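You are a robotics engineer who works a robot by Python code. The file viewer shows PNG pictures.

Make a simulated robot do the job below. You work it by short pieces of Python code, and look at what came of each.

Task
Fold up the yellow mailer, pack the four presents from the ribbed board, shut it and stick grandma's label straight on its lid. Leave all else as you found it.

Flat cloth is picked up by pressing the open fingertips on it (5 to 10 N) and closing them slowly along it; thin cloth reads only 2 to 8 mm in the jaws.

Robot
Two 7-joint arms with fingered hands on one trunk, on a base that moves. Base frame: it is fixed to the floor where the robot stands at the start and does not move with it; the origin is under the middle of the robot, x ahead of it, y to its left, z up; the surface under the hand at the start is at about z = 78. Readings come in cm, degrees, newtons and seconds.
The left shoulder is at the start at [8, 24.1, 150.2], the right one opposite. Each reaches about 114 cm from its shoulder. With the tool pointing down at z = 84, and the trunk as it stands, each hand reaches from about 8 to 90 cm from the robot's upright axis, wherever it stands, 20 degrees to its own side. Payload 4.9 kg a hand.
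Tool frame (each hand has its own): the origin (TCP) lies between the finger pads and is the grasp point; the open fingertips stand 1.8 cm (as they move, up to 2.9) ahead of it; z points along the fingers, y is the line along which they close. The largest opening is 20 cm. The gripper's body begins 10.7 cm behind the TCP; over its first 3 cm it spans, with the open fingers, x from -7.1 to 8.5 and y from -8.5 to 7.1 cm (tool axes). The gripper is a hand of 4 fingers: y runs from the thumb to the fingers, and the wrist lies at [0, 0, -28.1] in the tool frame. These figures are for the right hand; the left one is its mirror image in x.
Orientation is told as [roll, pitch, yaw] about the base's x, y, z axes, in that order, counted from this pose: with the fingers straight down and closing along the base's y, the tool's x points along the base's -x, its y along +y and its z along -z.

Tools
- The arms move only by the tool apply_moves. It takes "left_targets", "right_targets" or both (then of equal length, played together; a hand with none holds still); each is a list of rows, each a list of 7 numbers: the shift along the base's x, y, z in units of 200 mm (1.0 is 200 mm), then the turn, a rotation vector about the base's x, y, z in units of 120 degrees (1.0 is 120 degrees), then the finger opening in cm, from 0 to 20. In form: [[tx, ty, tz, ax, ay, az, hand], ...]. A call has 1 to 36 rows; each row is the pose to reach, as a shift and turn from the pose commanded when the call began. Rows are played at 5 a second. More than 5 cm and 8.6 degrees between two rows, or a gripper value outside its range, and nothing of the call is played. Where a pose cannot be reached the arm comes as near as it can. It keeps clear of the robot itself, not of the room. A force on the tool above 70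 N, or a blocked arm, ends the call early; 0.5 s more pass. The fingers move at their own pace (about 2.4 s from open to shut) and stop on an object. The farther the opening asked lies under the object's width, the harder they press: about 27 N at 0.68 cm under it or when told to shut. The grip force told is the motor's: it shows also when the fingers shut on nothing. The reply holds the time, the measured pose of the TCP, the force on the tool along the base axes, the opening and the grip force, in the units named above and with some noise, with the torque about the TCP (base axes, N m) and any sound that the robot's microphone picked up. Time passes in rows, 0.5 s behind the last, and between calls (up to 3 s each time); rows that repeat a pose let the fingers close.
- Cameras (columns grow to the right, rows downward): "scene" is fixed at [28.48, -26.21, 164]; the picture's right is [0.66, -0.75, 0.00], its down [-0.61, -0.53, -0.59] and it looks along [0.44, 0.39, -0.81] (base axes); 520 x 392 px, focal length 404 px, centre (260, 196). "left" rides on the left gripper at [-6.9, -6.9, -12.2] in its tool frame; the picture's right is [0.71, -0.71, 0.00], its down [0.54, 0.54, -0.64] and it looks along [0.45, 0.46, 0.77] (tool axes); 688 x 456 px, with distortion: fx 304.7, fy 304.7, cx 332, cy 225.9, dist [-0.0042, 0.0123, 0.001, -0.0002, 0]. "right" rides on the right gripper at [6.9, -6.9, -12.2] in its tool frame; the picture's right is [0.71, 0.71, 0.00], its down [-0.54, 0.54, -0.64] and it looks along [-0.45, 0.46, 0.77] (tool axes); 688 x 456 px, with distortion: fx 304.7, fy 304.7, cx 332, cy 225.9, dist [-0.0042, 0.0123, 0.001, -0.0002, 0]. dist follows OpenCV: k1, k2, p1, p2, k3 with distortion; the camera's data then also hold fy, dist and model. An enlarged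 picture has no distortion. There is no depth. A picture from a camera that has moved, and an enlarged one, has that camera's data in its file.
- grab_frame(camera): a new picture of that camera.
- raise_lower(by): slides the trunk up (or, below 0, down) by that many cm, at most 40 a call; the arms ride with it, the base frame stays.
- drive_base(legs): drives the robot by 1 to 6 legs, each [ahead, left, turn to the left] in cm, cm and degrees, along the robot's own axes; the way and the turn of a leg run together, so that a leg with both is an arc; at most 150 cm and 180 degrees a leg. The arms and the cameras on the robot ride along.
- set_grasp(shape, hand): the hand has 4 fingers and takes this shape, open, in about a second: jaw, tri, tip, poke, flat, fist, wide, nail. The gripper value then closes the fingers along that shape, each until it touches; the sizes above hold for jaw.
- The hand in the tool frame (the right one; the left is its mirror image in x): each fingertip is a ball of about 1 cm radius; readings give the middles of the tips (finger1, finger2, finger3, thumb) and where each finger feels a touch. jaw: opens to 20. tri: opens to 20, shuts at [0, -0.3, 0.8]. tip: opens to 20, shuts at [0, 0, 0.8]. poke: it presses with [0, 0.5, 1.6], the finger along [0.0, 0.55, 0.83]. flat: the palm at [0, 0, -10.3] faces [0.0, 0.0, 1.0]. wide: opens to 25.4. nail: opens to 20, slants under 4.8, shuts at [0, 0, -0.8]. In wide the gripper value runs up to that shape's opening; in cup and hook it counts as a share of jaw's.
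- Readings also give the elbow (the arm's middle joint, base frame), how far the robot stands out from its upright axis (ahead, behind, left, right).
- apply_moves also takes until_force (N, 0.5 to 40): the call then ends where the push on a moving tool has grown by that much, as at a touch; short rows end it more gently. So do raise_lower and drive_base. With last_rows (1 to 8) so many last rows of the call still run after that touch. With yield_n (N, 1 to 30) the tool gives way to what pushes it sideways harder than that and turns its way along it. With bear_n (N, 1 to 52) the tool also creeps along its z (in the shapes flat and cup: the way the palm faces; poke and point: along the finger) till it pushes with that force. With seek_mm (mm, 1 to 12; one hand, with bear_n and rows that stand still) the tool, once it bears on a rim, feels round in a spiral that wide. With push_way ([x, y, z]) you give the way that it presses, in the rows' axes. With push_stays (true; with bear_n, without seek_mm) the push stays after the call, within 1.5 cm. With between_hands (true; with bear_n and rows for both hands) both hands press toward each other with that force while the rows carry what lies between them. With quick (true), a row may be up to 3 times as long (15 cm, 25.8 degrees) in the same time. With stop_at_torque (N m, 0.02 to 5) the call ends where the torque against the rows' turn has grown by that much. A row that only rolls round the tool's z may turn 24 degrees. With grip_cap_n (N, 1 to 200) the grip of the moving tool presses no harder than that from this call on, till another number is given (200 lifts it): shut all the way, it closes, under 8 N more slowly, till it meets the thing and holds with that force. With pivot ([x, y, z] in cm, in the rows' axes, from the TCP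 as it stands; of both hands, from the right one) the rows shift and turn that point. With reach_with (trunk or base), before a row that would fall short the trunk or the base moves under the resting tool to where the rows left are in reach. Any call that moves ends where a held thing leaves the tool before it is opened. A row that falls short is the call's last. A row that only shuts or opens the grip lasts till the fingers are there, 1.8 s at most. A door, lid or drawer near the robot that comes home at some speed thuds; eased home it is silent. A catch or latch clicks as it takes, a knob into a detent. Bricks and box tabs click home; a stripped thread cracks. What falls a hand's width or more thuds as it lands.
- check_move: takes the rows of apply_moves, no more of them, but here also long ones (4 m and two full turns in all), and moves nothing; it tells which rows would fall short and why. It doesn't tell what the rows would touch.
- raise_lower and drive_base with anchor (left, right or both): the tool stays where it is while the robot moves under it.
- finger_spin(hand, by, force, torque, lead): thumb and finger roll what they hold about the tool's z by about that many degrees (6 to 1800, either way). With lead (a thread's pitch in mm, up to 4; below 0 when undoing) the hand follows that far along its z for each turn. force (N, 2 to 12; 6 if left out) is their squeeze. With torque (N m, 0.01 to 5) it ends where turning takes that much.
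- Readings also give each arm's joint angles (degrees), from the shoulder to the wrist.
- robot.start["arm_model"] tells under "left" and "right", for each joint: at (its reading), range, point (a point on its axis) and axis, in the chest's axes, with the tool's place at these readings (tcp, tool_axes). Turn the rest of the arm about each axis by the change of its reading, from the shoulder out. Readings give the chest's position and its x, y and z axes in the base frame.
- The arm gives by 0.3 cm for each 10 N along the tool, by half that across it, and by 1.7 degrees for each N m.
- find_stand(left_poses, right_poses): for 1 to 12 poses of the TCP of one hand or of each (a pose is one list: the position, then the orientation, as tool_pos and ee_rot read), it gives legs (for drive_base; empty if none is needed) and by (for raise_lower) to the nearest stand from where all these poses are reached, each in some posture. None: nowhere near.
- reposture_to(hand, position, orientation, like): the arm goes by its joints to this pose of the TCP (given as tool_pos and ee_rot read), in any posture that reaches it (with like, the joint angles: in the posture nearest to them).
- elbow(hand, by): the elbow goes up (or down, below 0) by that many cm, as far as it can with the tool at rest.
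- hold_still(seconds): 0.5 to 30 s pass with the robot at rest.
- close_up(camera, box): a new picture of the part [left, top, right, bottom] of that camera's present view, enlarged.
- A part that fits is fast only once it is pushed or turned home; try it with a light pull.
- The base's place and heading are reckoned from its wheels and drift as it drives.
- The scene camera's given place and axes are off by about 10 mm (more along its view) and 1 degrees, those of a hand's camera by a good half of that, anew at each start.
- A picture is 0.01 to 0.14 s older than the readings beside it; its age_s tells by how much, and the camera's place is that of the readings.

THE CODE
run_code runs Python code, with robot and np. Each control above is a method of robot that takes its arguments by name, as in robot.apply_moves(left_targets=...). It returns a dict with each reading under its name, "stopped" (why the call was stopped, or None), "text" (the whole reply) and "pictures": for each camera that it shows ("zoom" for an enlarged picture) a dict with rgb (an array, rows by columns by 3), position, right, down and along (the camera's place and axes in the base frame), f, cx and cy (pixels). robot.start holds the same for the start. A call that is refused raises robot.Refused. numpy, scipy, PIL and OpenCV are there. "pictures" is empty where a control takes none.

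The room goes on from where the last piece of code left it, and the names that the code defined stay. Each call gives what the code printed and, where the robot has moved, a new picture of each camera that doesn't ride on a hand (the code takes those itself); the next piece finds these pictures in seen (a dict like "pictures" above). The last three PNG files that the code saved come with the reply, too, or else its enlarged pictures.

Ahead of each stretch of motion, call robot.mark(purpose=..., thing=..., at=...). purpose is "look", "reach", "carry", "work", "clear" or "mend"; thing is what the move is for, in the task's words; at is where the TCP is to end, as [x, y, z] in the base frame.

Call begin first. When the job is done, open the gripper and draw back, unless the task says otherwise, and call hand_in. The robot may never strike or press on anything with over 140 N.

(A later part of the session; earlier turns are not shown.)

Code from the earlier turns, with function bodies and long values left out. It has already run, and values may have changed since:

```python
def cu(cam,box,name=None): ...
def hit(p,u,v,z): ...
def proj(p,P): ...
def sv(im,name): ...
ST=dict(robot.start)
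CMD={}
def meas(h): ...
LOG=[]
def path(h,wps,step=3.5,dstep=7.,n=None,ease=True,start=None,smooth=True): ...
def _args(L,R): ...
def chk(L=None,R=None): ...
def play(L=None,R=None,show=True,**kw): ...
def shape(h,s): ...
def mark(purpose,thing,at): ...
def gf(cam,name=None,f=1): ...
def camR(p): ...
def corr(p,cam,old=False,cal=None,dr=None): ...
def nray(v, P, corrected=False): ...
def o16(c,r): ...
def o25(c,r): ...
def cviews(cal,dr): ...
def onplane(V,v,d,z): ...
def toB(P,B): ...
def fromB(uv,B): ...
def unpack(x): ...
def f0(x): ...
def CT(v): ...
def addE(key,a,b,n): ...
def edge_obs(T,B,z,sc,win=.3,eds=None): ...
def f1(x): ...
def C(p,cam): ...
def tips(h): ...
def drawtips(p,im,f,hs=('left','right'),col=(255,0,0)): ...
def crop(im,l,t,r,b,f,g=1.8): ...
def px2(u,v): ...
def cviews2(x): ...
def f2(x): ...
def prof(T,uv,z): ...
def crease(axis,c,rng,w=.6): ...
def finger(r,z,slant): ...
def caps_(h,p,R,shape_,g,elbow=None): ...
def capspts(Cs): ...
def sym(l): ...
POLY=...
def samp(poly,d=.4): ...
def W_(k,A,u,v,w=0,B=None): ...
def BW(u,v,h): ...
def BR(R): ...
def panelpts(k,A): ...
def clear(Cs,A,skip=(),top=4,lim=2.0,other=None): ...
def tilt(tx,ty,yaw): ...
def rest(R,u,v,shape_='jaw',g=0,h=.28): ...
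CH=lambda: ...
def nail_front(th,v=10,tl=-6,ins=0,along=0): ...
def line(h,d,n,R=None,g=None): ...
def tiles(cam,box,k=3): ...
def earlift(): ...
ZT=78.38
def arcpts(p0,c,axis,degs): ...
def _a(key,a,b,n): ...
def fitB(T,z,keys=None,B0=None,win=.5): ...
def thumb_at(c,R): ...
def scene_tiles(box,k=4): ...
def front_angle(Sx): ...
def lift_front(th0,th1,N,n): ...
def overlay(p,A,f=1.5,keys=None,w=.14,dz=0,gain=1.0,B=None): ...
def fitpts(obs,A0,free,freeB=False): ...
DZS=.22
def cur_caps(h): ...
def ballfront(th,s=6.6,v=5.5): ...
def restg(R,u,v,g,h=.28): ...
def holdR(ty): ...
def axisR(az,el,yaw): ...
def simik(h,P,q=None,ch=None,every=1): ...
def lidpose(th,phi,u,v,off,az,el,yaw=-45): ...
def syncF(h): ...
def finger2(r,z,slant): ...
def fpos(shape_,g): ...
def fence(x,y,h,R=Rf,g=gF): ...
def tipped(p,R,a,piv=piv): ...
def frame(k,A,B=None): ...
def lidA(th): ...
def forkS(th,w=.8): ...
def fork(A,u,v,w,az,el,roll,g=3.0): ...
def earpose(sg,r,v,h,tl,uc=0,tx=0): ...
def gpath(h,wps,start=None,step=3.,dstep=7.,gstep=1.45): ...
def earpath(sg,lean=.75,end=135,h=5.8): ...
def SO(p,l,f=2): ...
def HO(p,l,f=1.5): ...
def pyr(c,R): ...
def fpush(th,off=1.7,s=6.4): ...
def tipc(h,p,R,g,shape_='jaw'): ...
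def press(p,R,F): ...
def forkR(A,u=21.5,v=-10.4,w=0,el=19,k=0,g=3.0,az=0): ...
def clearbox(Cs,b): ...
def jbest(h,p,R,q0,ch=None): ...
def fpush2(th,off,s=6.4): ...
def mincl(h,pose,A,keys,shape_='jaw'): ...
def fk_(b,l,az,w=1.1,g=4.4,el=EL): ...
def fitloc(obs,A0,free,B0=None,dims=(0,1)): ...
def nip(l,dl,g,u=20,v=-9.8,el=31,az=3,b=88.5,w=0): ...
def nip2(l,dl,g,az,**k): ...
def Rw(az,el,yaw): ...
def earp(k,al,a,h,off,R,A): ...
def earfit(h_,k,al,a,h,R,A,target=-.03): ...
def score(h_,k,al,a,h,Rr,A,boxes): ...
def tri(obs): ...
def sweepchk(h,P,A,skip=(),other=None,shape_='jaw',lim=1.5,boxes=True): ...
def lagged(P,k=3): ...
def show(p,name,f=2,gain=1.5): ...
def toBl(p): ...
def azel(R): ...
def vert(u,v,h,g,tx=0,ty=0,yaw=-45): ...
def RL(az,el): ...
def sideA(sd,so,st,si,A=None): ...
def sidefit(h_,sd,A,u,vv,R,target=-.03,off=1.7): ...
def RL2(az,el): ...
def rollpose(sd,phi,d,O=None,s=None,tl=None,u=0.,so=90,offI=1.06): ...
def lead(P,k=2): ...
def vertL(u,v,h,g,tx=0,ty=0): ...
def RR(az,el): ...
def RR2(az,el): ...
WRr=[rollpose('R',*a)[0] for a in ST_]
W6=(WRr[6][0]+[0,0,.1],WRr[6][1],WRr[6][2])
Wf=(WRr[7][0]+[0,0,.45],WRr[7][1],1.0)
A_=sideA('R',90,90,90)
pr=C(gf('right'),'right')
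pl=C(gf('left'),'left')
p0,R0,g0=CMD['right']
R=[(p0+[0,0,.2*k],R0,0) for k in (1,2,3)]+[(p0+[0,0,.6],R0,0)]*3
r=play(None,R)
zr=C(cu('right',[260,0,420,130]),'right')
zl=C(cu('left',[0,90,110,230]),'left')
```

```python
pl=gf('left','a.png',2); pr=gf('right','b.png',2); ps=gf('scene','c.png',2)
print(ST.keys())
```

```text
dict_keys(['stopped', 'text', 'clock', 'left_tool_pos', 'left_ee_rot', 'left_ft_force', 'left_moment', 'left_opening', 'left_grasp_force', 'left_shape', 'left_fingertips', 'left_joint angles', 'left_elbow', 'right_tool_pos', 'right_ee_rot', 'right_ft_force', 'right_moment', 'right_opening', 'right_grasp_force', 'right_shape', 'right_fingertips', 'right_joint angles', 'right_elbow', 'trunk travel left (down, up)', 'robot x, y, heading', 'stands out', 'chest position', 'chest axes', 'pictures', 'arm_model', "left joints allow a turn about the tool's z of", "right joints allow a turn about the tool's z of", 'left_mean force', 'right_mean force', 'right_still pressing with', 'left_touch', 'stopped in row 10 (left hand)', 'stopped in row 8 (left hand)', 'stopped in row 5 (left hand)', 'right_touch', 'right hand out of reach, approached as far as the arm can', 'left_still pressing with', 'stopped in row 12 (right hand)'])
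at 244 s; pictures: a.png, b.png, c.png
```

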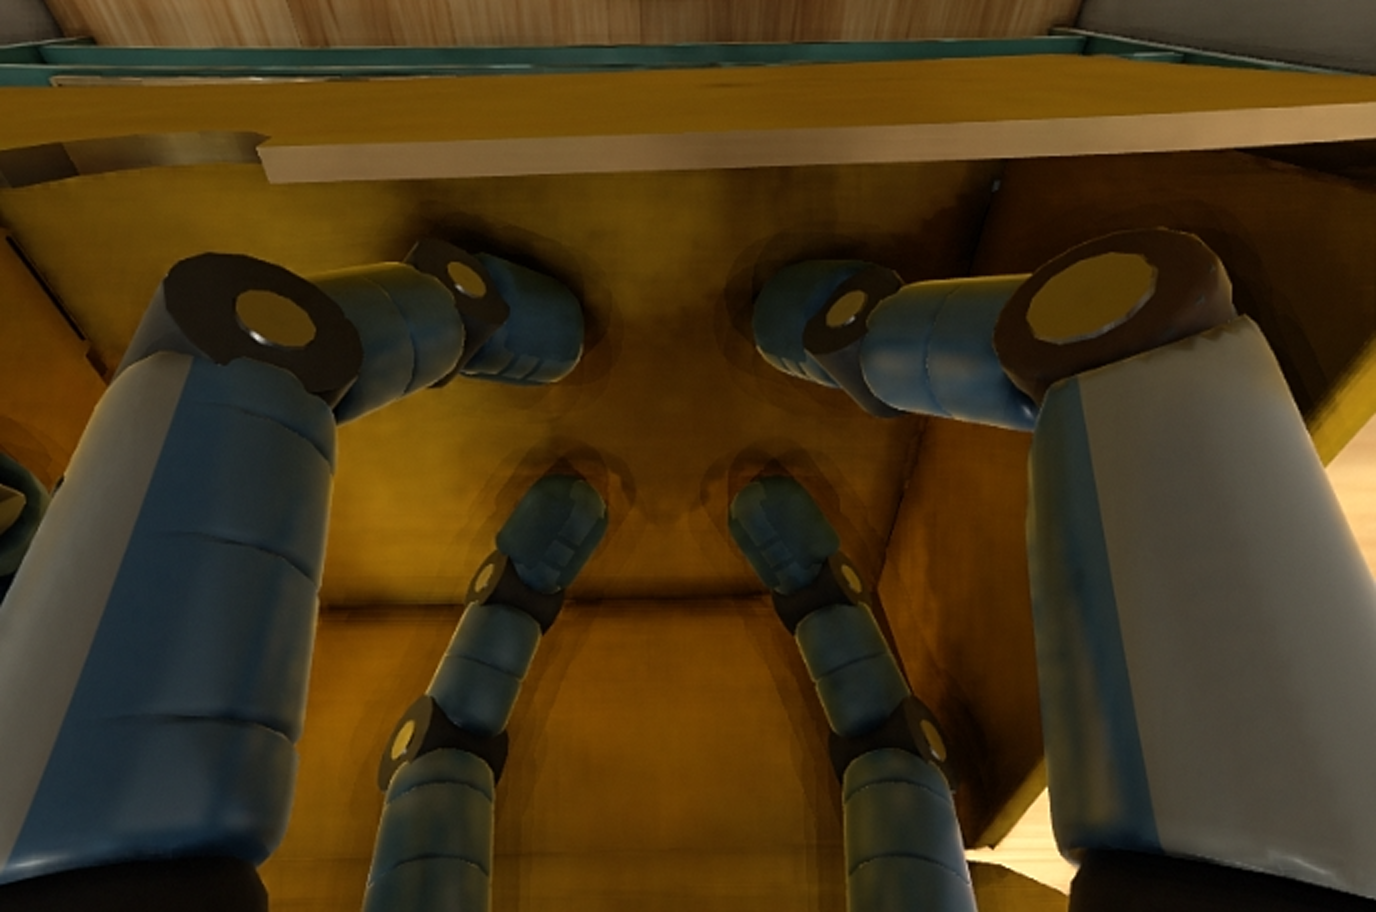

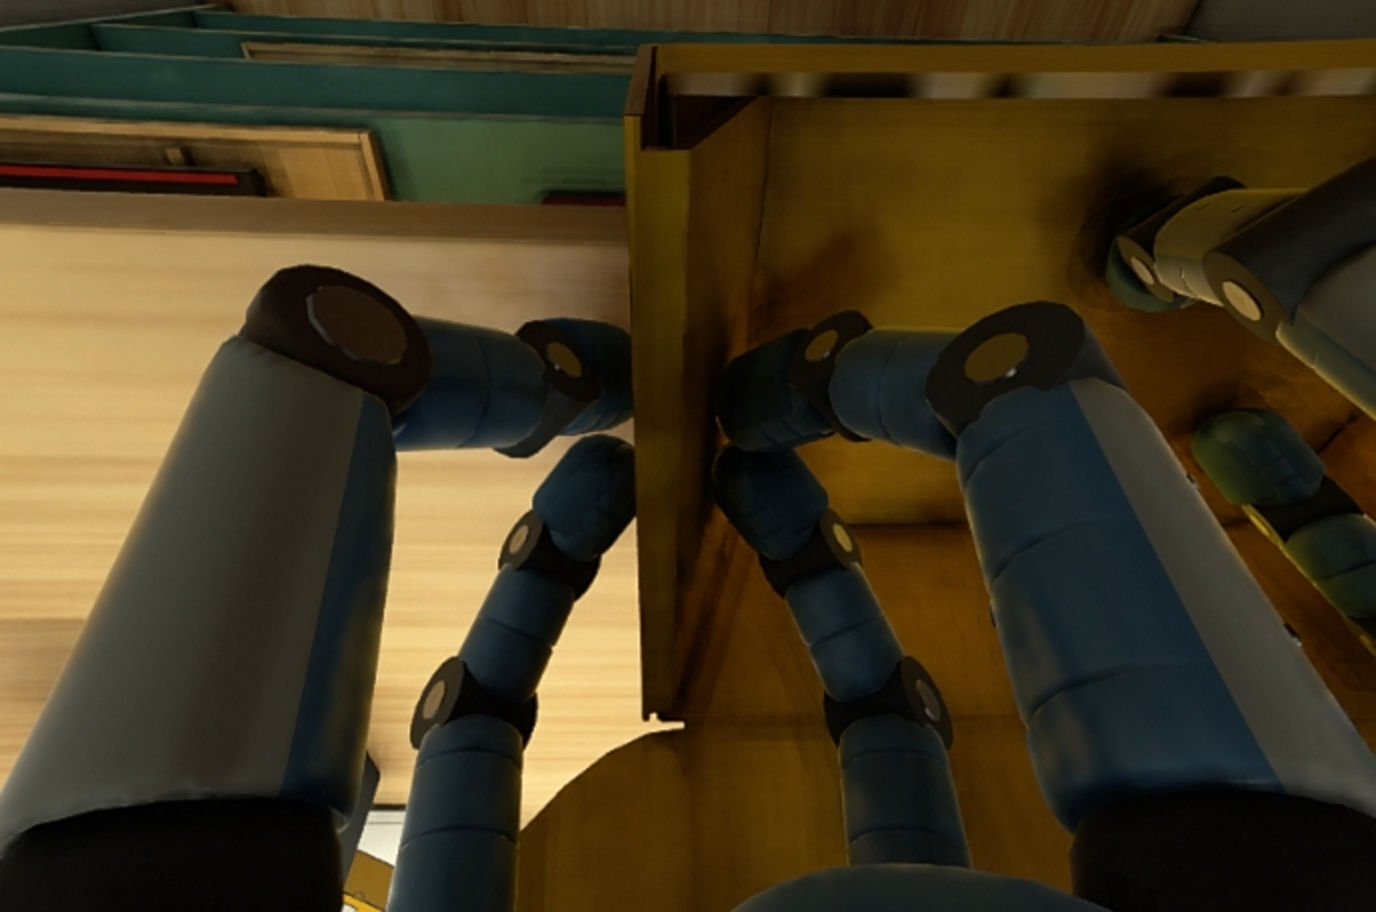

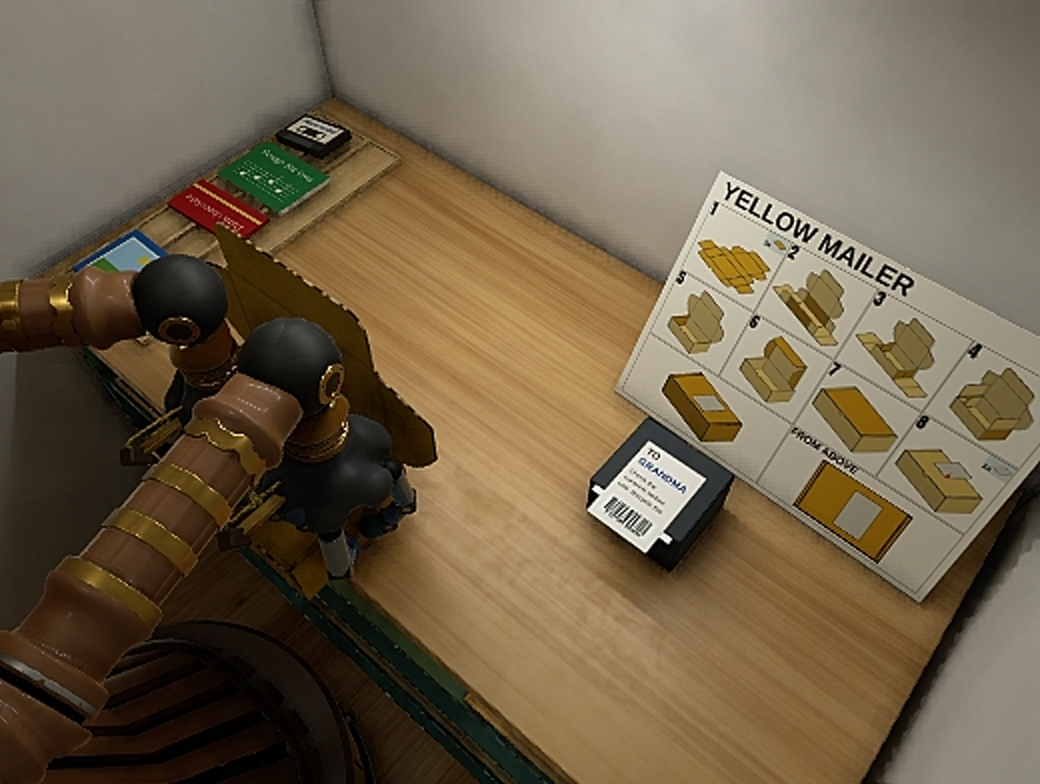

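```python
print(LOG[-1]['text'] if 'text' in LOG[-1] else LOG[-1])
p1=cu('left',[0,90,110,230]); show(p1,'a.png',1.5,2.5)
p2=cu('right',[280,0,440,130]); show(p2,'b.png',1.5,2.5)
p3=cu('right',[280,240,440,380]); show(p3,'c.png',1.5,2.5)
print(toBl(np.array(ST['right_tool_pos'])))
print([toBl(np.array(t)) for t in ST['right_fingertips']] if not isinstance(ST['right_fingertips'],dict) else ST['right_fingertips'])
```

```text
clock: 244.3
left_tool_pos: [45.22, 30.1, 80.02]
left_ee_rot: [-0.7, 0.1, -134.8]
left_ft_force: [-4.2, 0.4, 27.4]
left_mean force: [-3.31, 0.39, 27.81]
left_still pressing with: 28
left_moment: [0.26, 0.27, 0.05]
left_opening: 7.03
left_grasp_force: 1.1
left_shape: jaw
left_fingertips: [[-3.87, -0.08, 0.62], [-0.03, 3.78, 0.62], [3.97, -0.03, 0.58], [0.06, -4.25, 0.57]]
left_touch: [[-3.7, 0.41, 1.74], [0.2, 3.53, 1.74], [3.67, 0.38, 1.68], [0.02, -4.48, 1.8]]
left_joint angles: [-37.1, -8.3, -0.7, 94.0, -0.3, -86.2, -7.8]
left_elbow: [12.62, 54.44, 115.33]
right_tool_pos: [45.76, 14.06, 82.86]
right_ee_rot: [0.5, 0.4, -43.1]
right_ft_force: [0.1, 4.9, -6.4]
right_mean force: [0.51, 5.32, -7.04]
right_moment: [0.24, 0.03, 0.02]
right_opening: 5.55
right_grasp_force: 27.2
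right_shape: jaw
right_fingertips: [[2.15, 0.57, -0.07], [0.54, 1.91, -0.11], [-2.03, -0.4, -0.16], [-0.03, -2.39, -0.06]]
right_touch: [[1.64, 0.08, 0.95], [0.11, 1.46, 0.93], [-1.5, 0.12, 0.04], [0.46, -1.92, -0.05]]
right_joint angles: [-17.0, -17.3, 1.0, 105.8, 0.9, -88.3, -30.3]
right_elbow: [5.99, 2.11, 116.1]
right joints allow a turn about the tool's z of: [160.0, -180.0]
trunk travel left (down, up): [-62.0, 22.0]
robot x, y, heading: [6.97, 28.93, 0.7]
stands out: [46.0, 30.0, 35.0, 33.9]
chest position: [6.99, 28.99, 160.26]
chest axes: [[0.9999, 0.0102, -0.0005], [-0.0102, 0.9999, 0.0001], [0.0005, -0.0001, 1.0]]
[ -0.10951882 -11.76236395   4.78      ]
[array([-44.12173106, -23.87588424, -78.15      ]), array([-45.6888462 , -22.48597413, -78.19      ]), array([-48.33013692, -24.71410863, -78.24      ]), array([-46.39363121, -26.76594821, -78.14      ])]
at 244 s; pictures: a.png, b.png, c.png
```

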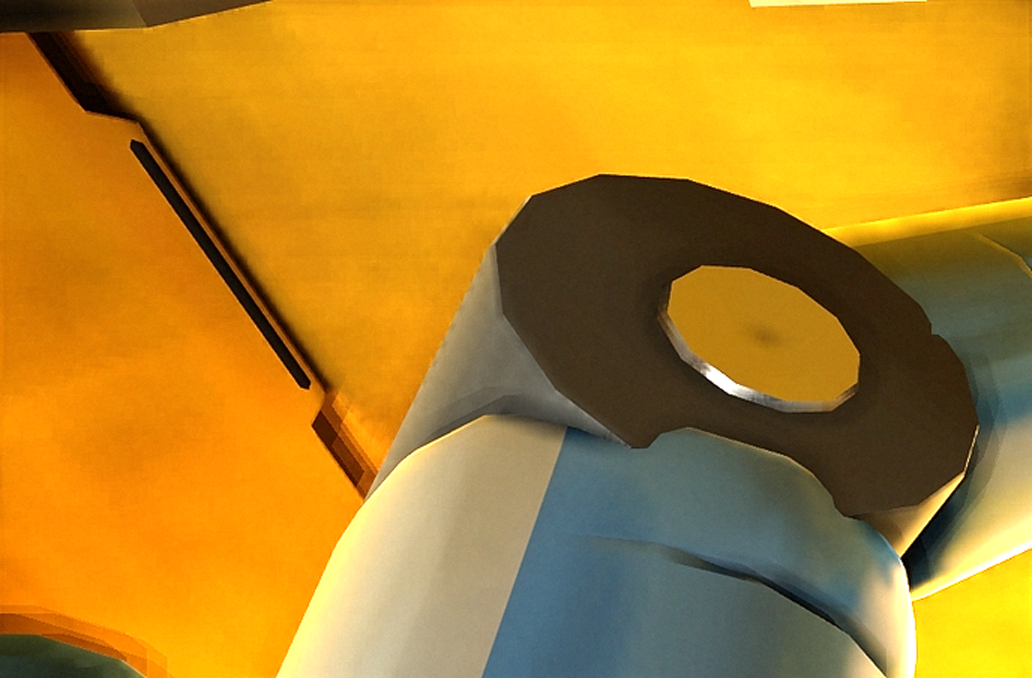

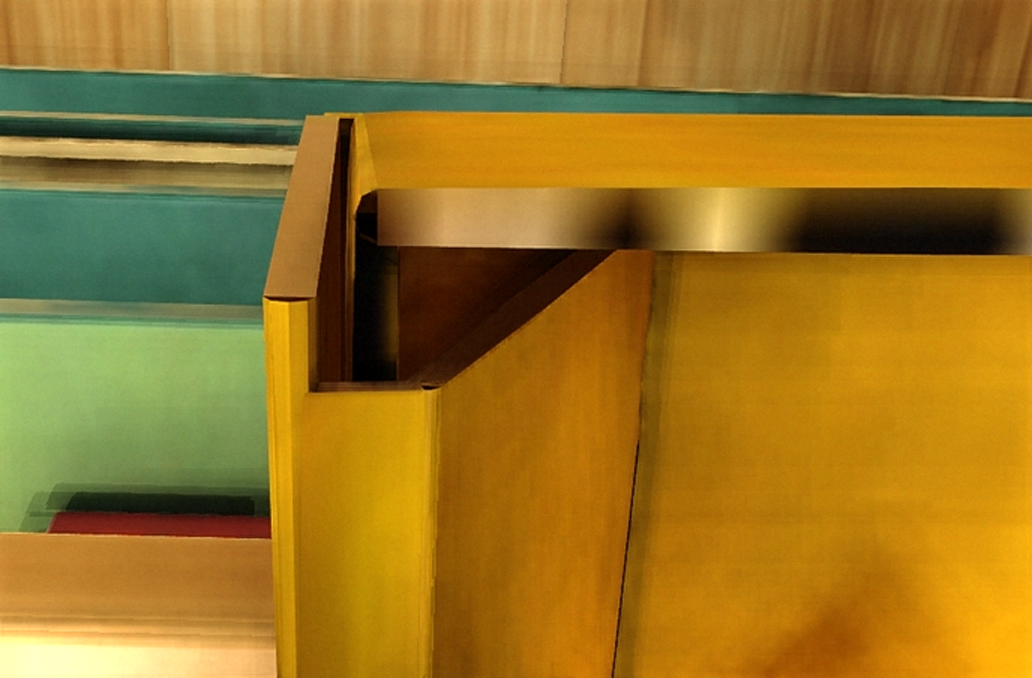

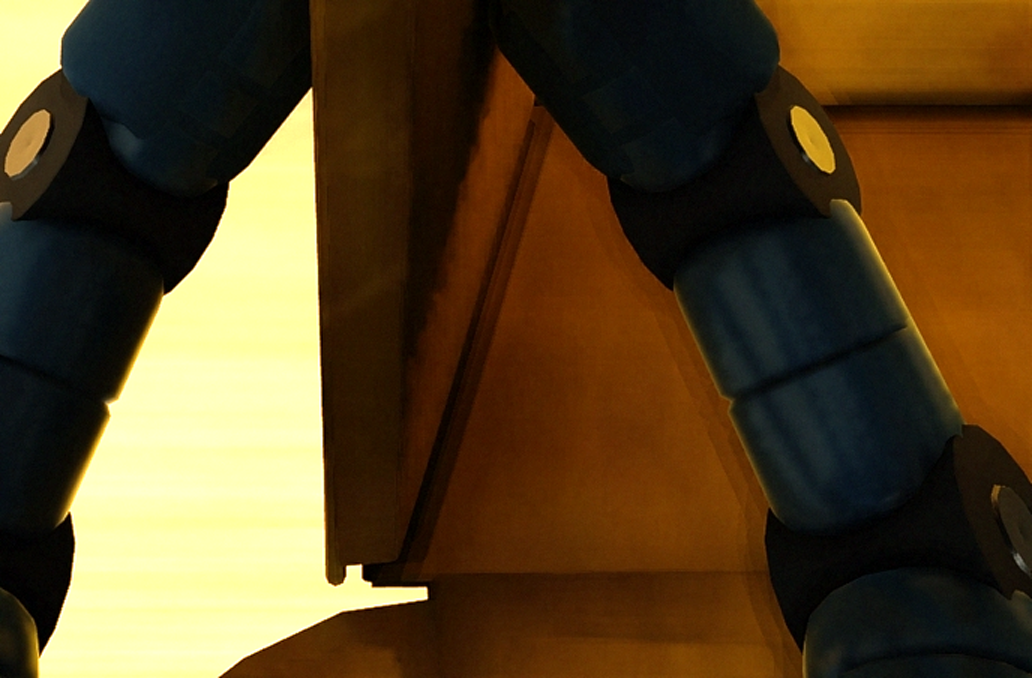

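```python
p4=cu('left',[440,70,540,170]); show(p4,'a.png',1.5,3.5)
p5=cu('left',[400,190,500,310]); show(p5,'b.png',1.5,3.5)
def h_(p,cam,x,y,z=ZT): return np.round(toBl(hit(C(p,cam),x/1.5,y/1.5,z)),2)
print(h_(p2,'right',650,255),h_(p2,'right',615,678),h_(p3,'right',540,103))
print('stripe',h_(p1,'left',135,143),h_(p1,'left',307,386),'tab edge',h_(p1,'left',140,122),h_(p1,'left',328,392))
for i,l in enumerate(LOG):
    t=l['text'] if 'text' in l else ''
    for ln in t.split('\n'):
        if any(k in ln.lower() for k in ['sound','click','heard','thud','micro']): print(i,ln)
print(len(LOG))
```

```text
[-7.03 -9.55  0.3 ] [-2.97 -9.46  0.3 ] [ 7.87 -9.48  0.3 ]
stripe [-5.23 -9.85  0.3 ] [-2.73 -9.87  0.3 ] tab edge [-5.42 -9.67  0.3 ] [-2.65 -9.7   0.3 ]
90
at 244 s; pictures: a.png, b.png
```

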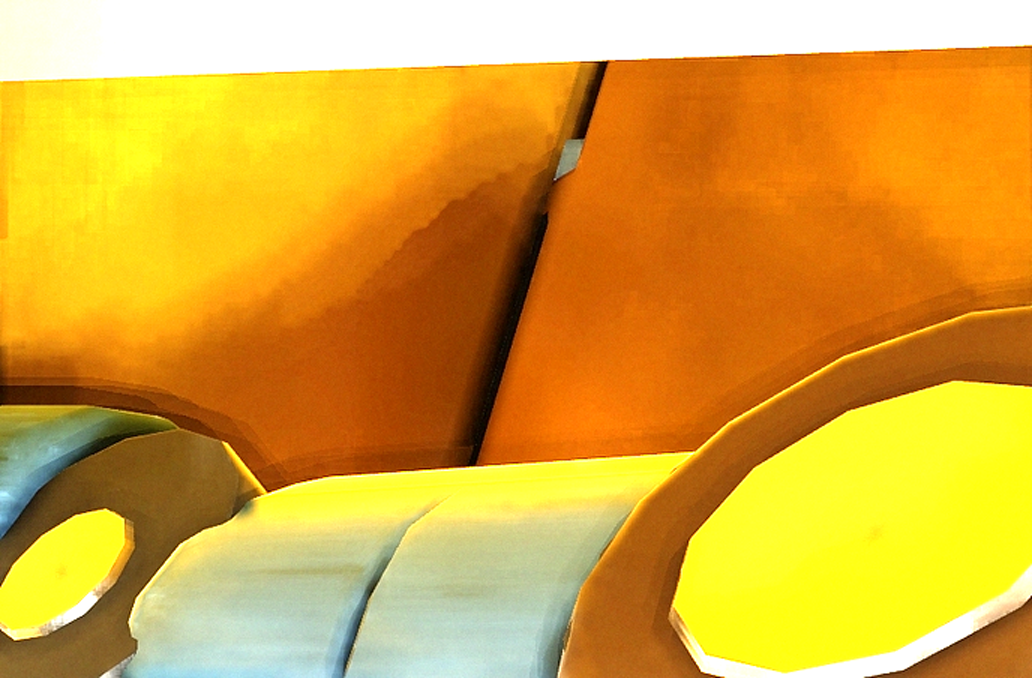

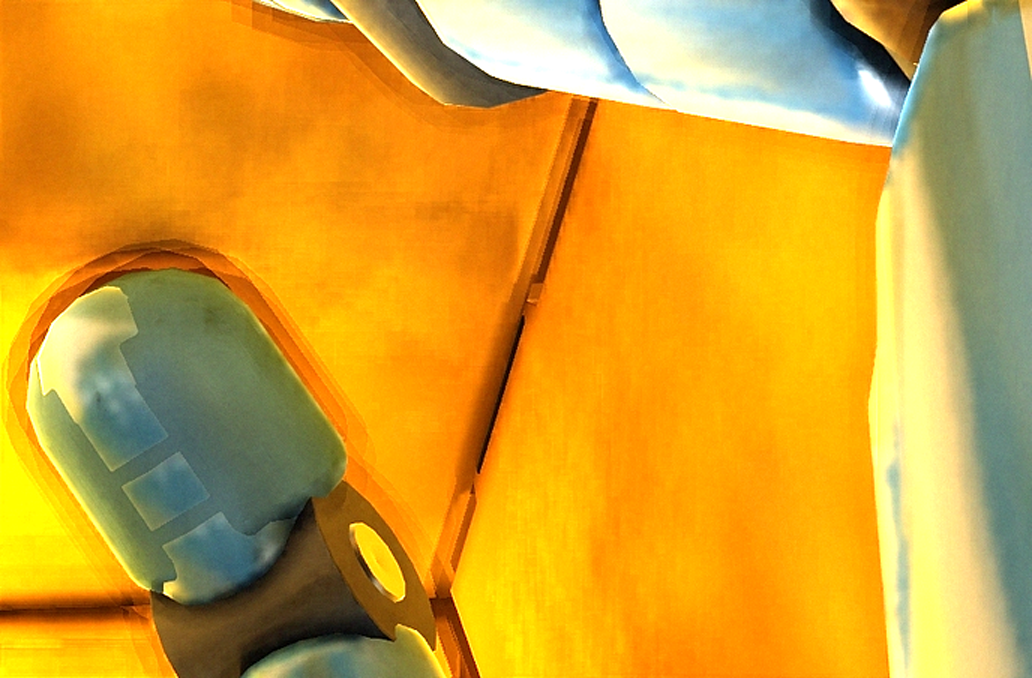

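```python
p0,R0,_=CMD['right']
Rr=BR(tilt(0,0,-45))
pA=BW(-0.1,-11.6,4.7); pB=BW(0.0,-11.35,2.45); pC=BW(0.0,-11.9,2.45)
P=[(pA,Rr,10)]*4+[(pA+(pB-pA)*s,Rr,10) for s in (.15,.4,.7,.92,1)]
A_=sideA('R',90,88,77)
print(sweepchk('right',P,A_,skip=('soR','stR','siR'),other=caps_('left',*meas('left'),'jaw',7)))
print(chk(None,P))
```

```text
0 [45.8 14.2 82.8] [  0.   0. -43.] 10.0 [(0.6, 'p0', 'other:d1'), (0.9, 'p1', 'lid'), (1.0, 'm1', 'lid')] 
   1 [45.8 14.2 82.8] [  0.   0. -43.] 10.0 [(0.9, 'p1', 'lid'), (1.0, 'm1', 'lid'), (1.4, 'p2', 'dR')] 
   2 [45.8 14.2 82.8] [  0.   0. -43.] 10.0 [(0.9, 'p1', 'lid'), (1.0, 'm1', 'lid'), (1.4, 'p2', 'dR')] 
   3 [45.8 14.2 82.8] [  0.   0. -43.] 10.0 [(0.5, 'p0', 'other:d2'), (0.9, 'p1', 'lid'), (1.0, 'm1', 'lid')] 
   4 [45.8 14.3 82.4] [  0.   0. -43.] 10.0 [(-1.4, 'd0', 'other:m2'), (0.9, 'p1', 'lid'), (1.0, 'm1', 'lid')] 
   5 [45.8 14.3 81.9] [  0.   0. -43.] 10.0 [(0.8, 'p1', 'lid'), (1.0, 'm1', 'lid'), (1.2, 'd1', 'other:m2')] 
   6 [45.8 14.4 81.2] [  0.   0. -43.] 10.0 [(0.8, 'd0', 'floor'), (0.8, 'd1', 'floor'), (0.8, 'p1', 'lid')] 
   7 [45.8 14.5 80.7] [  0.   0. -43.] 10.0 [(-1.0, 'm0', 'other:m2'), (0.3, 'd0', 'floor'), (0.3, 'd1', 'floor')] 
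   8 [45.9 14.5 80.5] [  0.   0. -43.] 10.0 [(0.1, 'd0', 'floor'), (0.1, 'd1', 'floor'), (0.4, 'd0', 'table')] 
None
check: every row is in reach
right fingertips at the last pose, as now bent (base frame): [[44.7, 16.4, 80.5], [46.7, 16.4, 80.6], [47.0, 12.9, 80.6], [44.2, 12.8, 80.4]]
{'stopped': None, 'text': 'every row is in reach\nright fingertips at the last pose, as now bent (base frame): [[44.7, 16.4, 80.5], [46.7, 16.4, 80.6], [47.0, 12.9, 80.6], [44.2, 12.8, 80.4]]', 'every row is in reach': '', 'right fingertips at the last pose, as now bent (base frame)': [[44.7, 16.4, 80.5], [46.7, 16.4, 80.6], [47.0, 12.9, 80.6], [44.2, 12.8, 80.4]], 'pictures': {}}
at 244 s; pictures: scene
```

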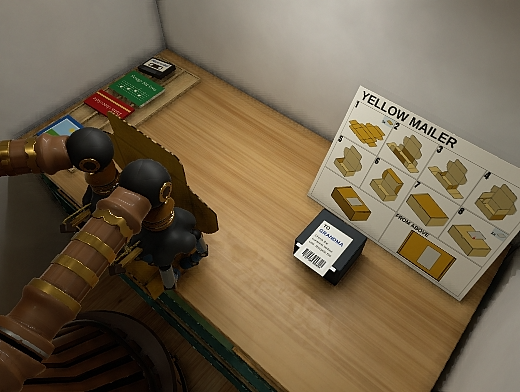

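```python
sweepchk('right',P,A_,skip=('soR','stR','siR','floor','table'),other=[(*meas('left'),7)])
```

```text
0 [45.8 14.2 82.8] [  0.   0. -43.] 10.0 [(0.9, 'p1', 'lid'), (1.0, 'm1', 'lid'), (1.4, 'p2', 'dR')] 
   1 [45.8 14.2 82.8] [  0.   0. -43.] 10.0 [(0.9, 'p1', 'lid'), (1.0, 'm1', 'lid'), (1.4, 'p2', 'dR')] 
   2 [45.8 14.2 82.8] [  0.   0. -43.] 10.0 [(0.9, 'p1', 'lid'), (1.0, 'm1', 'lid'), (1.4, 'p2', 'dR')] 
   3 [45.8 14.2 82.8] [  0.   0. -43.] 10.0 [(0.9, 'p1', 'lid'), (1.0, 'm1', 'lid'), (1.4, 'p2', 'dR')] 
   4 [45.8 14.3 82.4] [  0.   0. -43.] 10.0 [(0.9, 'p1', 'lid'), (1.0, 'm1', 'lid'), (1.5, 'm1', 'back')] 
   5 [45.8 14.3 81.9] [  0.   0. -43.] 10.0 [(0.8, 'p1', 'lid'), (1.0, 'm1', 'lid'), (1.3, 'm1', 'back')] 
   6 [45.8 14.4 81.2] [  0.   0. -43.] 10.0 [(0.8, 'p1', 'lid'), (0.9, 'm1', 'lid'), (0.9, 'p1', 'back')] 
   7 [45.8 14.5 80.7] [  0.   0. -43.] 10.0 [(0.7, 'p1', 'back'), (0.7, 'p1', 'lid'), (0.9, 'm1', 'back')] 
   8 [45.9 14.5 80.5] [  0.   0. -43.] 10.0 [(0.7, 'p1', 'back'), (0.7, 'p1', 'lid'), (0.9, 'm1', 'back')]
at 244 s; pictures: none, as the robot has not moved
```

```python
mark('work','yellow mailer: press right side tabs into slots',pC)
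r=play(None,P,until_force=20)
if not r['stopped']:
    P2=[(pB,Rr,0)]+[(pB+(pC-pB)*s,Rr,0) for s in (0.1,.3,.5,.7,.9,1,1,1)]
    r=play(None,P2)
p1=cu('left',[0,90,110,230]); show(p1,'a.png',1.,2.5)
p2=cu('right',[240,0,440,200]); show(p2,'b.png',1.,2.5)
```

```text
t 246.8 stopped: None | left_still pressing with: 28 / left_touch: [[-3.71, 0.36, 1.68], [0.08, 3.5, 1.68], [3.72, 0.17, 1.68], [0.03, -4.39, 1.76]] / right_touch: [[5.56, -0.54, 1.26], -, -, -] / right joints allow a turn about the tool's z of: [170.0, -180.0]
   L [45.22, 30.11, 80.02] [-0.7, 0.1, -134.8] F [-2.5, 0.8, 28.0] op 7.03 gf 0.9 q [-37, -8, -1, 94, 0, -86, -8] el [13, 54, 115]
   R [45.85, 14.52, 80.53] [0.3, 0.1, -43.0] F [-0.1, 0.3, 1.3] op 9.94 gf 0.2 q [-17, -16, 0, 102, 0, -85, -30] el [7, 2, 116]
t 250.9 stopped: None | left_mean force: [-2.44, 2.84, 28.39] / left_still pressing with: 28 / left_touch: [[-3.72, 0.46, 1.71], [0.12, 3.53, 1.72], [3.67, 0.37, 1.66], [-0.11, -4.31, 1.79]] / right_mean force: [1.15, -10.64, 0.51] / right_touch: [[2.41, -0.81, 0.54], [-0.77, 2.3, 0.4], [-0.61, -0.04, 0.16], [0.14, -0.83, 0.17]] / right joints allow a turn about the tool's z of: [170.0, -180.0]
   L [45.24, 30.11, 80.02] [-0.6, 0.2, -135.1] F [-2.2, 3.2, 27.8] op 7.04 gf 0.6 q [-37, -8, -1, 94, 0, -86, -8] el [13, 54, 115]
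   R [45.7, 13.41, 80.22] [0.1, 0.0, -43.4] F [1.8, -11.6, 0.3] op 4.29 gf 26.2 q [-17, -17, 1, 102, 0, -85, -30] el [7, 2, 116]
at 251 s; pictures: scene, a.png, b.png
```

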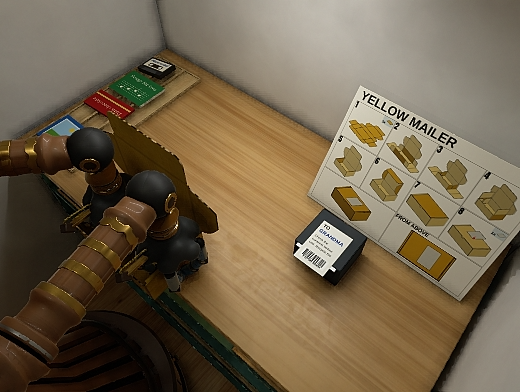

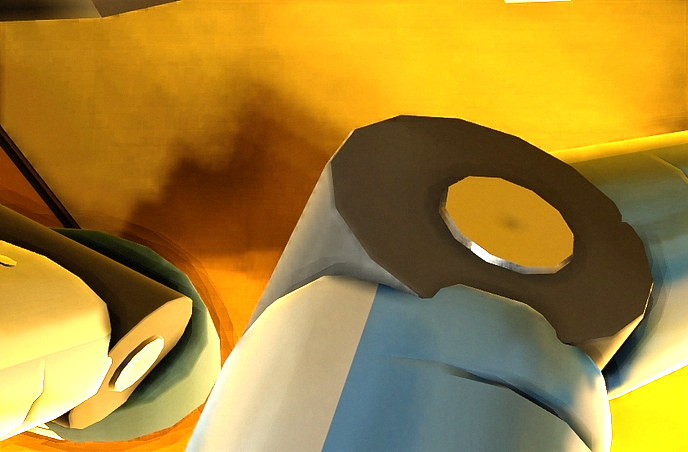

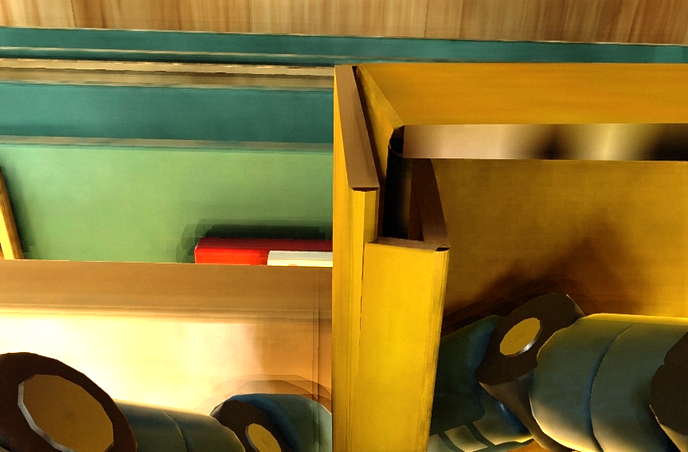

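```python
def h1(p,cam,x,y,z=ZT): return np.round(toBl(hit(C(p,cam),x,y,z)),2)
print(h1(p1,'left',0,125),h1(p1,'left',80,228))
p1=cu('left',[0,110,60,180]); show(p1,'a.png',1.,3.5)
p2=cu('right',[310,10,400,130]); show(p2,'b.png',1.5,2.5)
gf('right','c.png',1.5)
print(LOG[-1]['text'])
```

```text
[ -4.88 -11.34   0.3 ] [ -3.3  -11.36   0.3 ]
clock: 250.9
left_tool_pos: [45.24, 30.11, 80.02]
left_ee_rot: [-0.6, 0.2, -135.1]
left_ft_force: [-2.2, 3.2, 27.8]
left_mean force: [-2.44, 2.84, 28.39]
left_still pressing with: 28
left_moment: [0.31, 0.28, -0.03]
left_opening: 7.04
left_grasp_force: 0.6
left_shape: jaw
left_fingertips: [[-3.87, -0.08, 0.62], [-0.03, 3.78, 0.62], [3.97, -0.03, 0.58], [0.02, -4.2, 0.72]]
left_touch: [[-3.72, 0.46, 1.71], [0.12, 3.53, 1.72], [3.67, 0.37, 1.66], [-0.11, -4.31, 1.79]]
left_joint angles: [-37.0, -8.3, -0.6, 94.0, -0.3, -86.3, -7.9]
left_elbow: [12.62, 54.44, 115.33]
right_tool_pos: [45.7, 13.41, 80.22]
right_ee_rot: [0.1, 0.0, -43.4]
right_ft_force: [1.8, -11.6, 0.3]
right_mean force: [1.15, -10.64, 0.51]
right_moment: [0.0, 0.0, -0.01]
right_opening: 4.29
right_grasp_force: 26.2
right_shape: jaw
right_fingertips: [[2.81, -0.15, 0.08], [-0.11, 2.83, 0.1], [-1.06, -0.13, 0.01], [-0.07, -1.33, 0.14]]
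right_touch: [[2.41, -0.81, 0.54], [-0.77, 2.3, 0.4], [-0.61, -0.04, 0.16], [0.14, -0.83, 0.17]]
right_joint angles: [-16.9, -16.7, 1.2, 101.6, 0.3, -84.8, -30.3]
right_elbow: [6.83, 2.3, 116.08]
right joints allow a turn about the tool's z of: [170.0, -180.0]
trunk travel left (down, up): [-62.0, 22.0]
robot x, y, heading: [6.97, 28.93, 0.7]
stands out: [46.1, 30.0, 34.8, 34.1]
chest position: [7.05, 28.75, 160.18]
chest axes: [[0.9999, 0.0102, -0.0005], [-0.0102, 0.9999, 0.0012], [0.0005, -0.0012, 1.0]]
at 251 s; pictures: a.png, b.png, c.png
```

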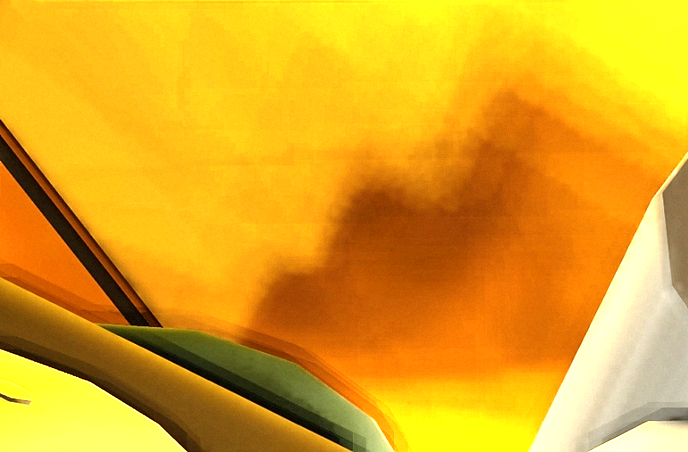

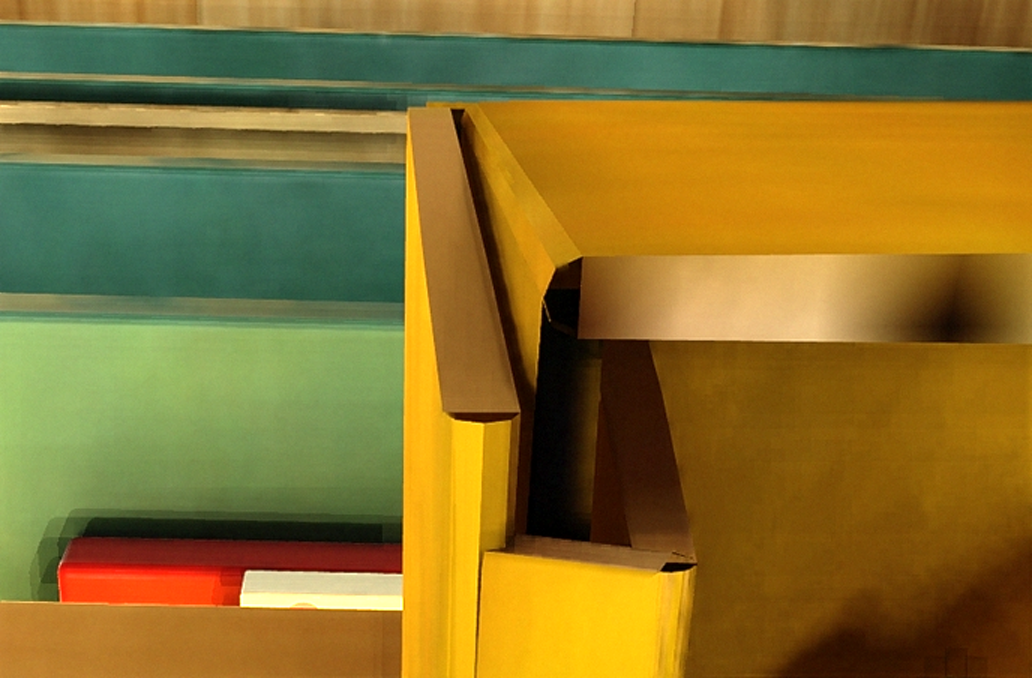

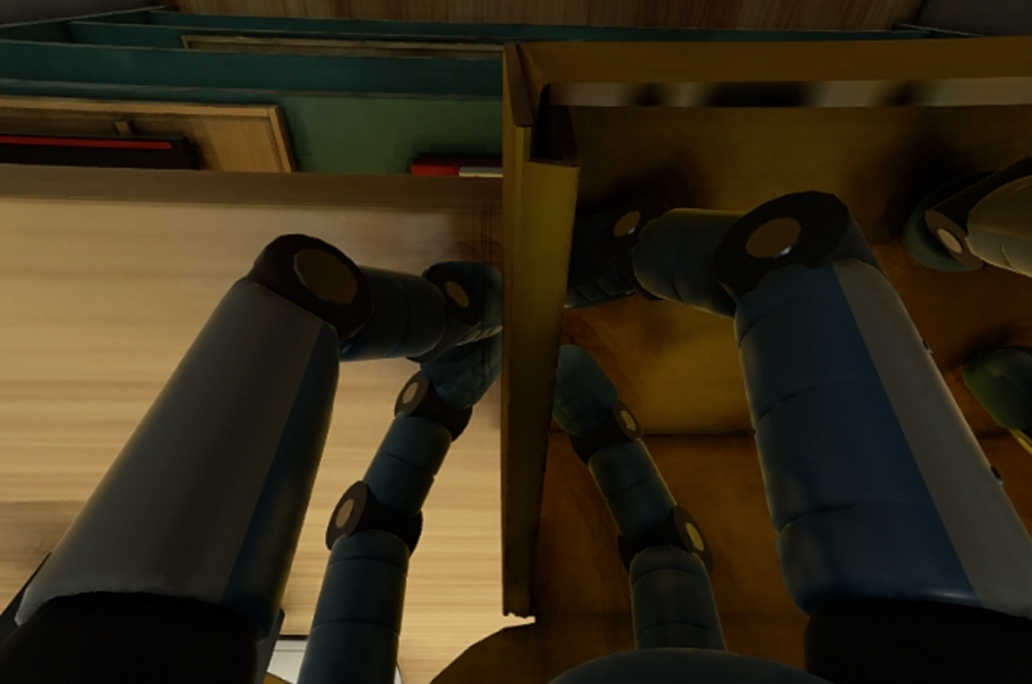

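```python
for g in (0,4,7,10,12,14,15.5,17,20):
    print(g,np.round(fpos('jaw',g)[0],2).tolist())
print('wing',np.round(fpos('tip',5)[0],2).tolist())
for k in ('dR','lid','tuck','front'):
    print(k,np.round(np.array(POLY[k]),2).tolist())
p=cu('scene',[60,40,210,150]); show(p,'a.png',2,1.5)
p=cu('scene',[300,120,430,230]); show(p,'b.png',2,1.3)
p=cu('scene',[380,170,520,305]); show(p,'c.png',2,1.3)
```

```text
0 [[5.6, -11.7], [5.11, -5.07], [2.55, -1.8], [1.0, 0.88]]
4 [[5.6, -11.7], [6.96, -5.19], [4.41, -1.92], [3.0, 0.85]]
7 [[5.6, -11.7], [7.87, -5.45], [5.61, -1.97], [4.5, 0.92]]
10 [[5.6, -11.7], [8.57, -5.75], [6.8, -1.99], [6.0, 1.0]]
12 [[5.6, -11.7], [8.96, -5.96], [7.59, -2.04], [7.0, 1.0]]
14 [[5.6, -11.7], [9.24, -6.14], [8.38, -2.08], [8.0, 1.0]]
15.5 [[5.6, -11.7], [9.43, -6.27], [8.97, -2.14], [8.75, 0.95]]
17 [[5.6, -11.7], [9.55, -6.35], [9.55, -2.2], [9.5, 0.9]]
20 [[5.6, -11.7], [9.33, -6.2], [10.73, -2.29], [11.0, 0.8]]
wing [[5.6, -11.7], [10.49, -7.12], [12.63, -3.5], [14.57, -1.27]]
dR [[16.0, -11.2], [16.3, -12.5], [17.1, -13.9], [18.4, -15.2], [20.3, -16.7], [22.6, -18.1], [28.1, -18.1], [30.55, -11.2]]
lid [[15.76, 11.2], [31.11, 11.2], [31.11, -11.2], [15.76, -11.2]]
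tuck [[31.11, 10.75], [36.5, 10.75], [37.8, 10.2], [38.38, 8.8], [38.38, -8.8], [37.8, -10.2], [36.5, -10.75], [31.11, -10.75]]
front [[-15.7, 12.02], [-7.92, 12.02], [-7.92, -12.02], [-15.7, -12.02]]
at 251 s; pictures: a.png, b.png, c.png
```

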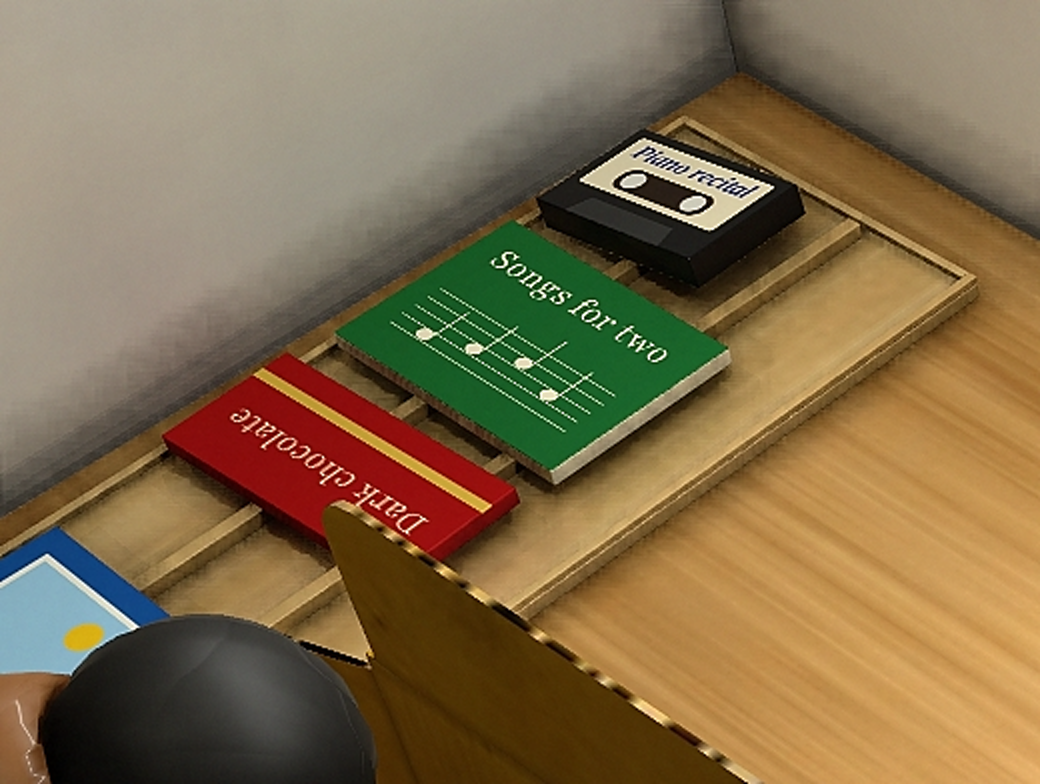

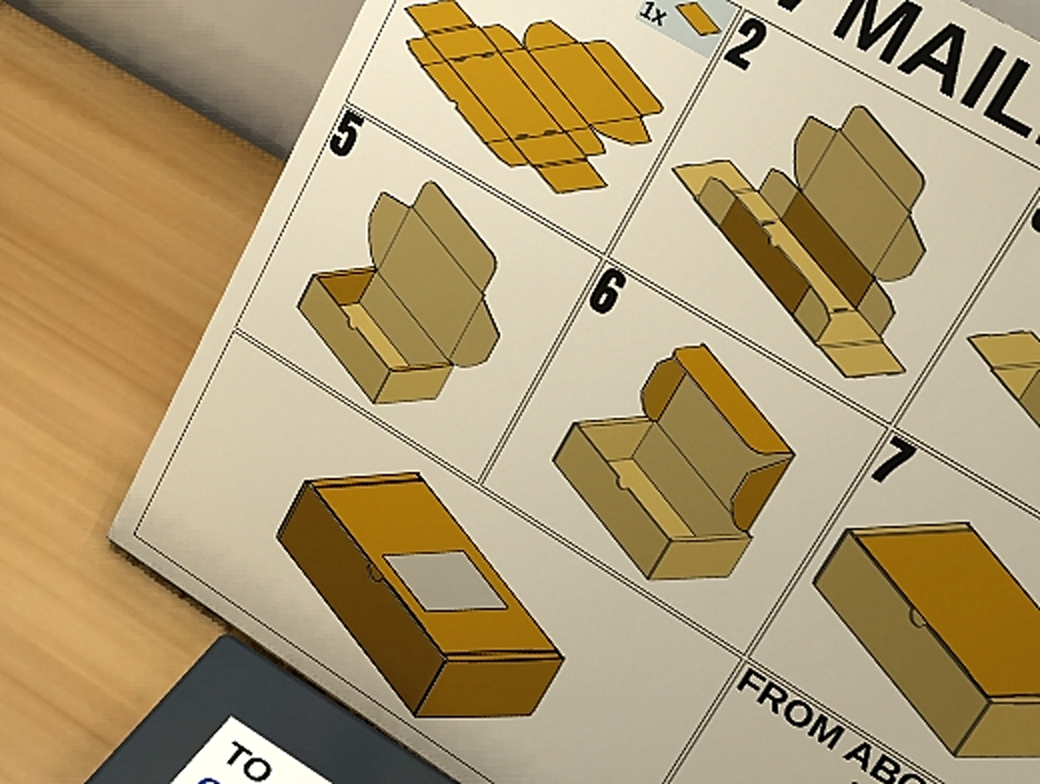

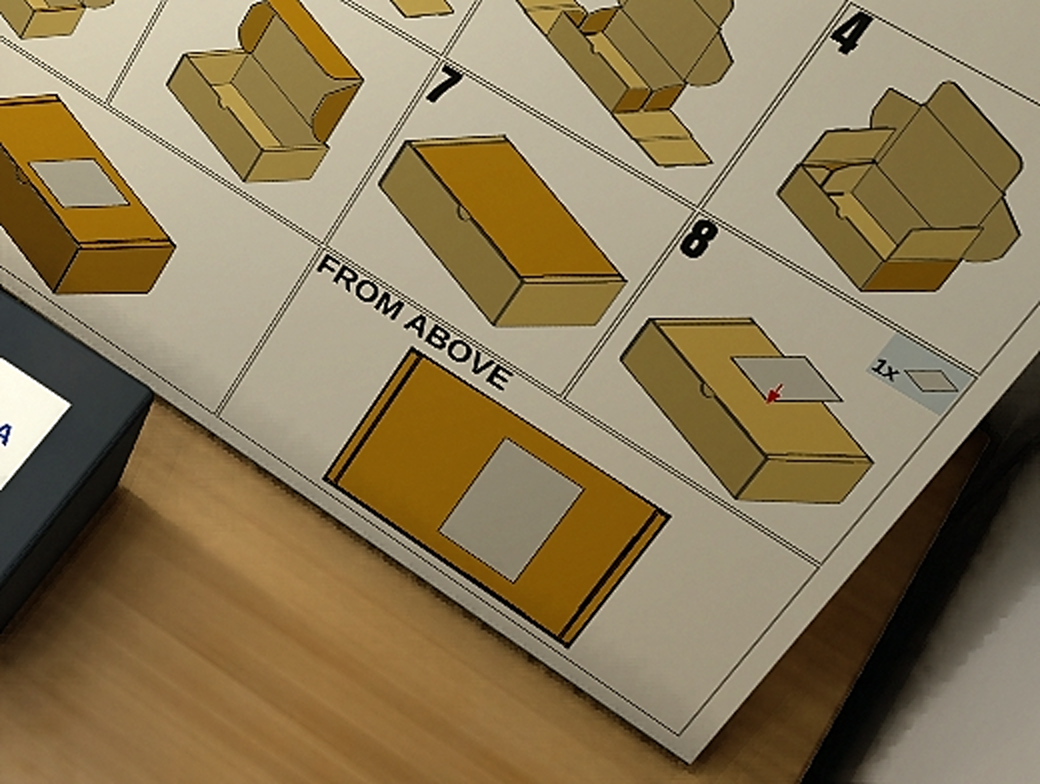

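```python
pS=cu('scene',[60,40,210,150]); PS=C(pS,'scene'); print('DZS',DZS)
def hs(x,y,z): return np.round(hit(PS,x/2,y/2,z+DZS)[:2],2)
for nm,pts,z in (('choc',[(163,437),(285,352),(520,490)],80.7),('song',[(336,331),(509,219),(733,349),(553,472)],80.7),('cass',[(537,199),(645,131),(798,180),(692,262)],81.4),('photo',[(55,527)],80.7)):
    Q=np.array([hs(x,y,z) for x,y in pts]); print(nm,Q.tolist(),[round(float(np.linalg.norm(Q[i]-Q[i-1])),2) for i in range(1,len(Q))])
# thickness from vertical edges
def zedge(top,bot,z):
    a=hit(PS,top[0]/2,top[1]/2,z+DZS); zs=np.linspace(0,3,301); e=[np.linalg.norm(np.array(proj(PS,a-np.array([0,0,d])))[:2]*2-np.array(bot)) for d in zs]; i=int(np.argmin(e)); return zs[i],round(e[i],1)
print(zedge((553,472),(558,485),80.7),zedge((520,490),(519,504),80.7),zedge((692,262),(696,287),81.4))
p=cu('scene',[95,85,155,130]); show(p,'a.png',2,1.6)
p=cu('scene',[120,50,185,98]); show(p,'b.png',2,1.6)
```

```text
DZS 0.22
choc [[64.51, 76.38], [71.41, 77.04], [72.49, 61.86]] [6.93, 15.22]
song [[73.79, 76.49], [84.01, 76.96], [84.61, 61.93], [74.14, 61.68]] [10.23, 15.04, 10.47]
cass [[85.33, 76.27], [92.04, 76.47], [94.23, 68.07], [86.97, 67.22]] [6.71, 8.68, 7.31]
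photo [[58.17, 75.04]] []
(np.float64(0.75), np.float64(0.8)) (np.float64(0.7000000000000001), np.float64(5.4)) (np.float64(1.36), np.float64(2.1))
at 251 s; pictures: a.png, b.png
```

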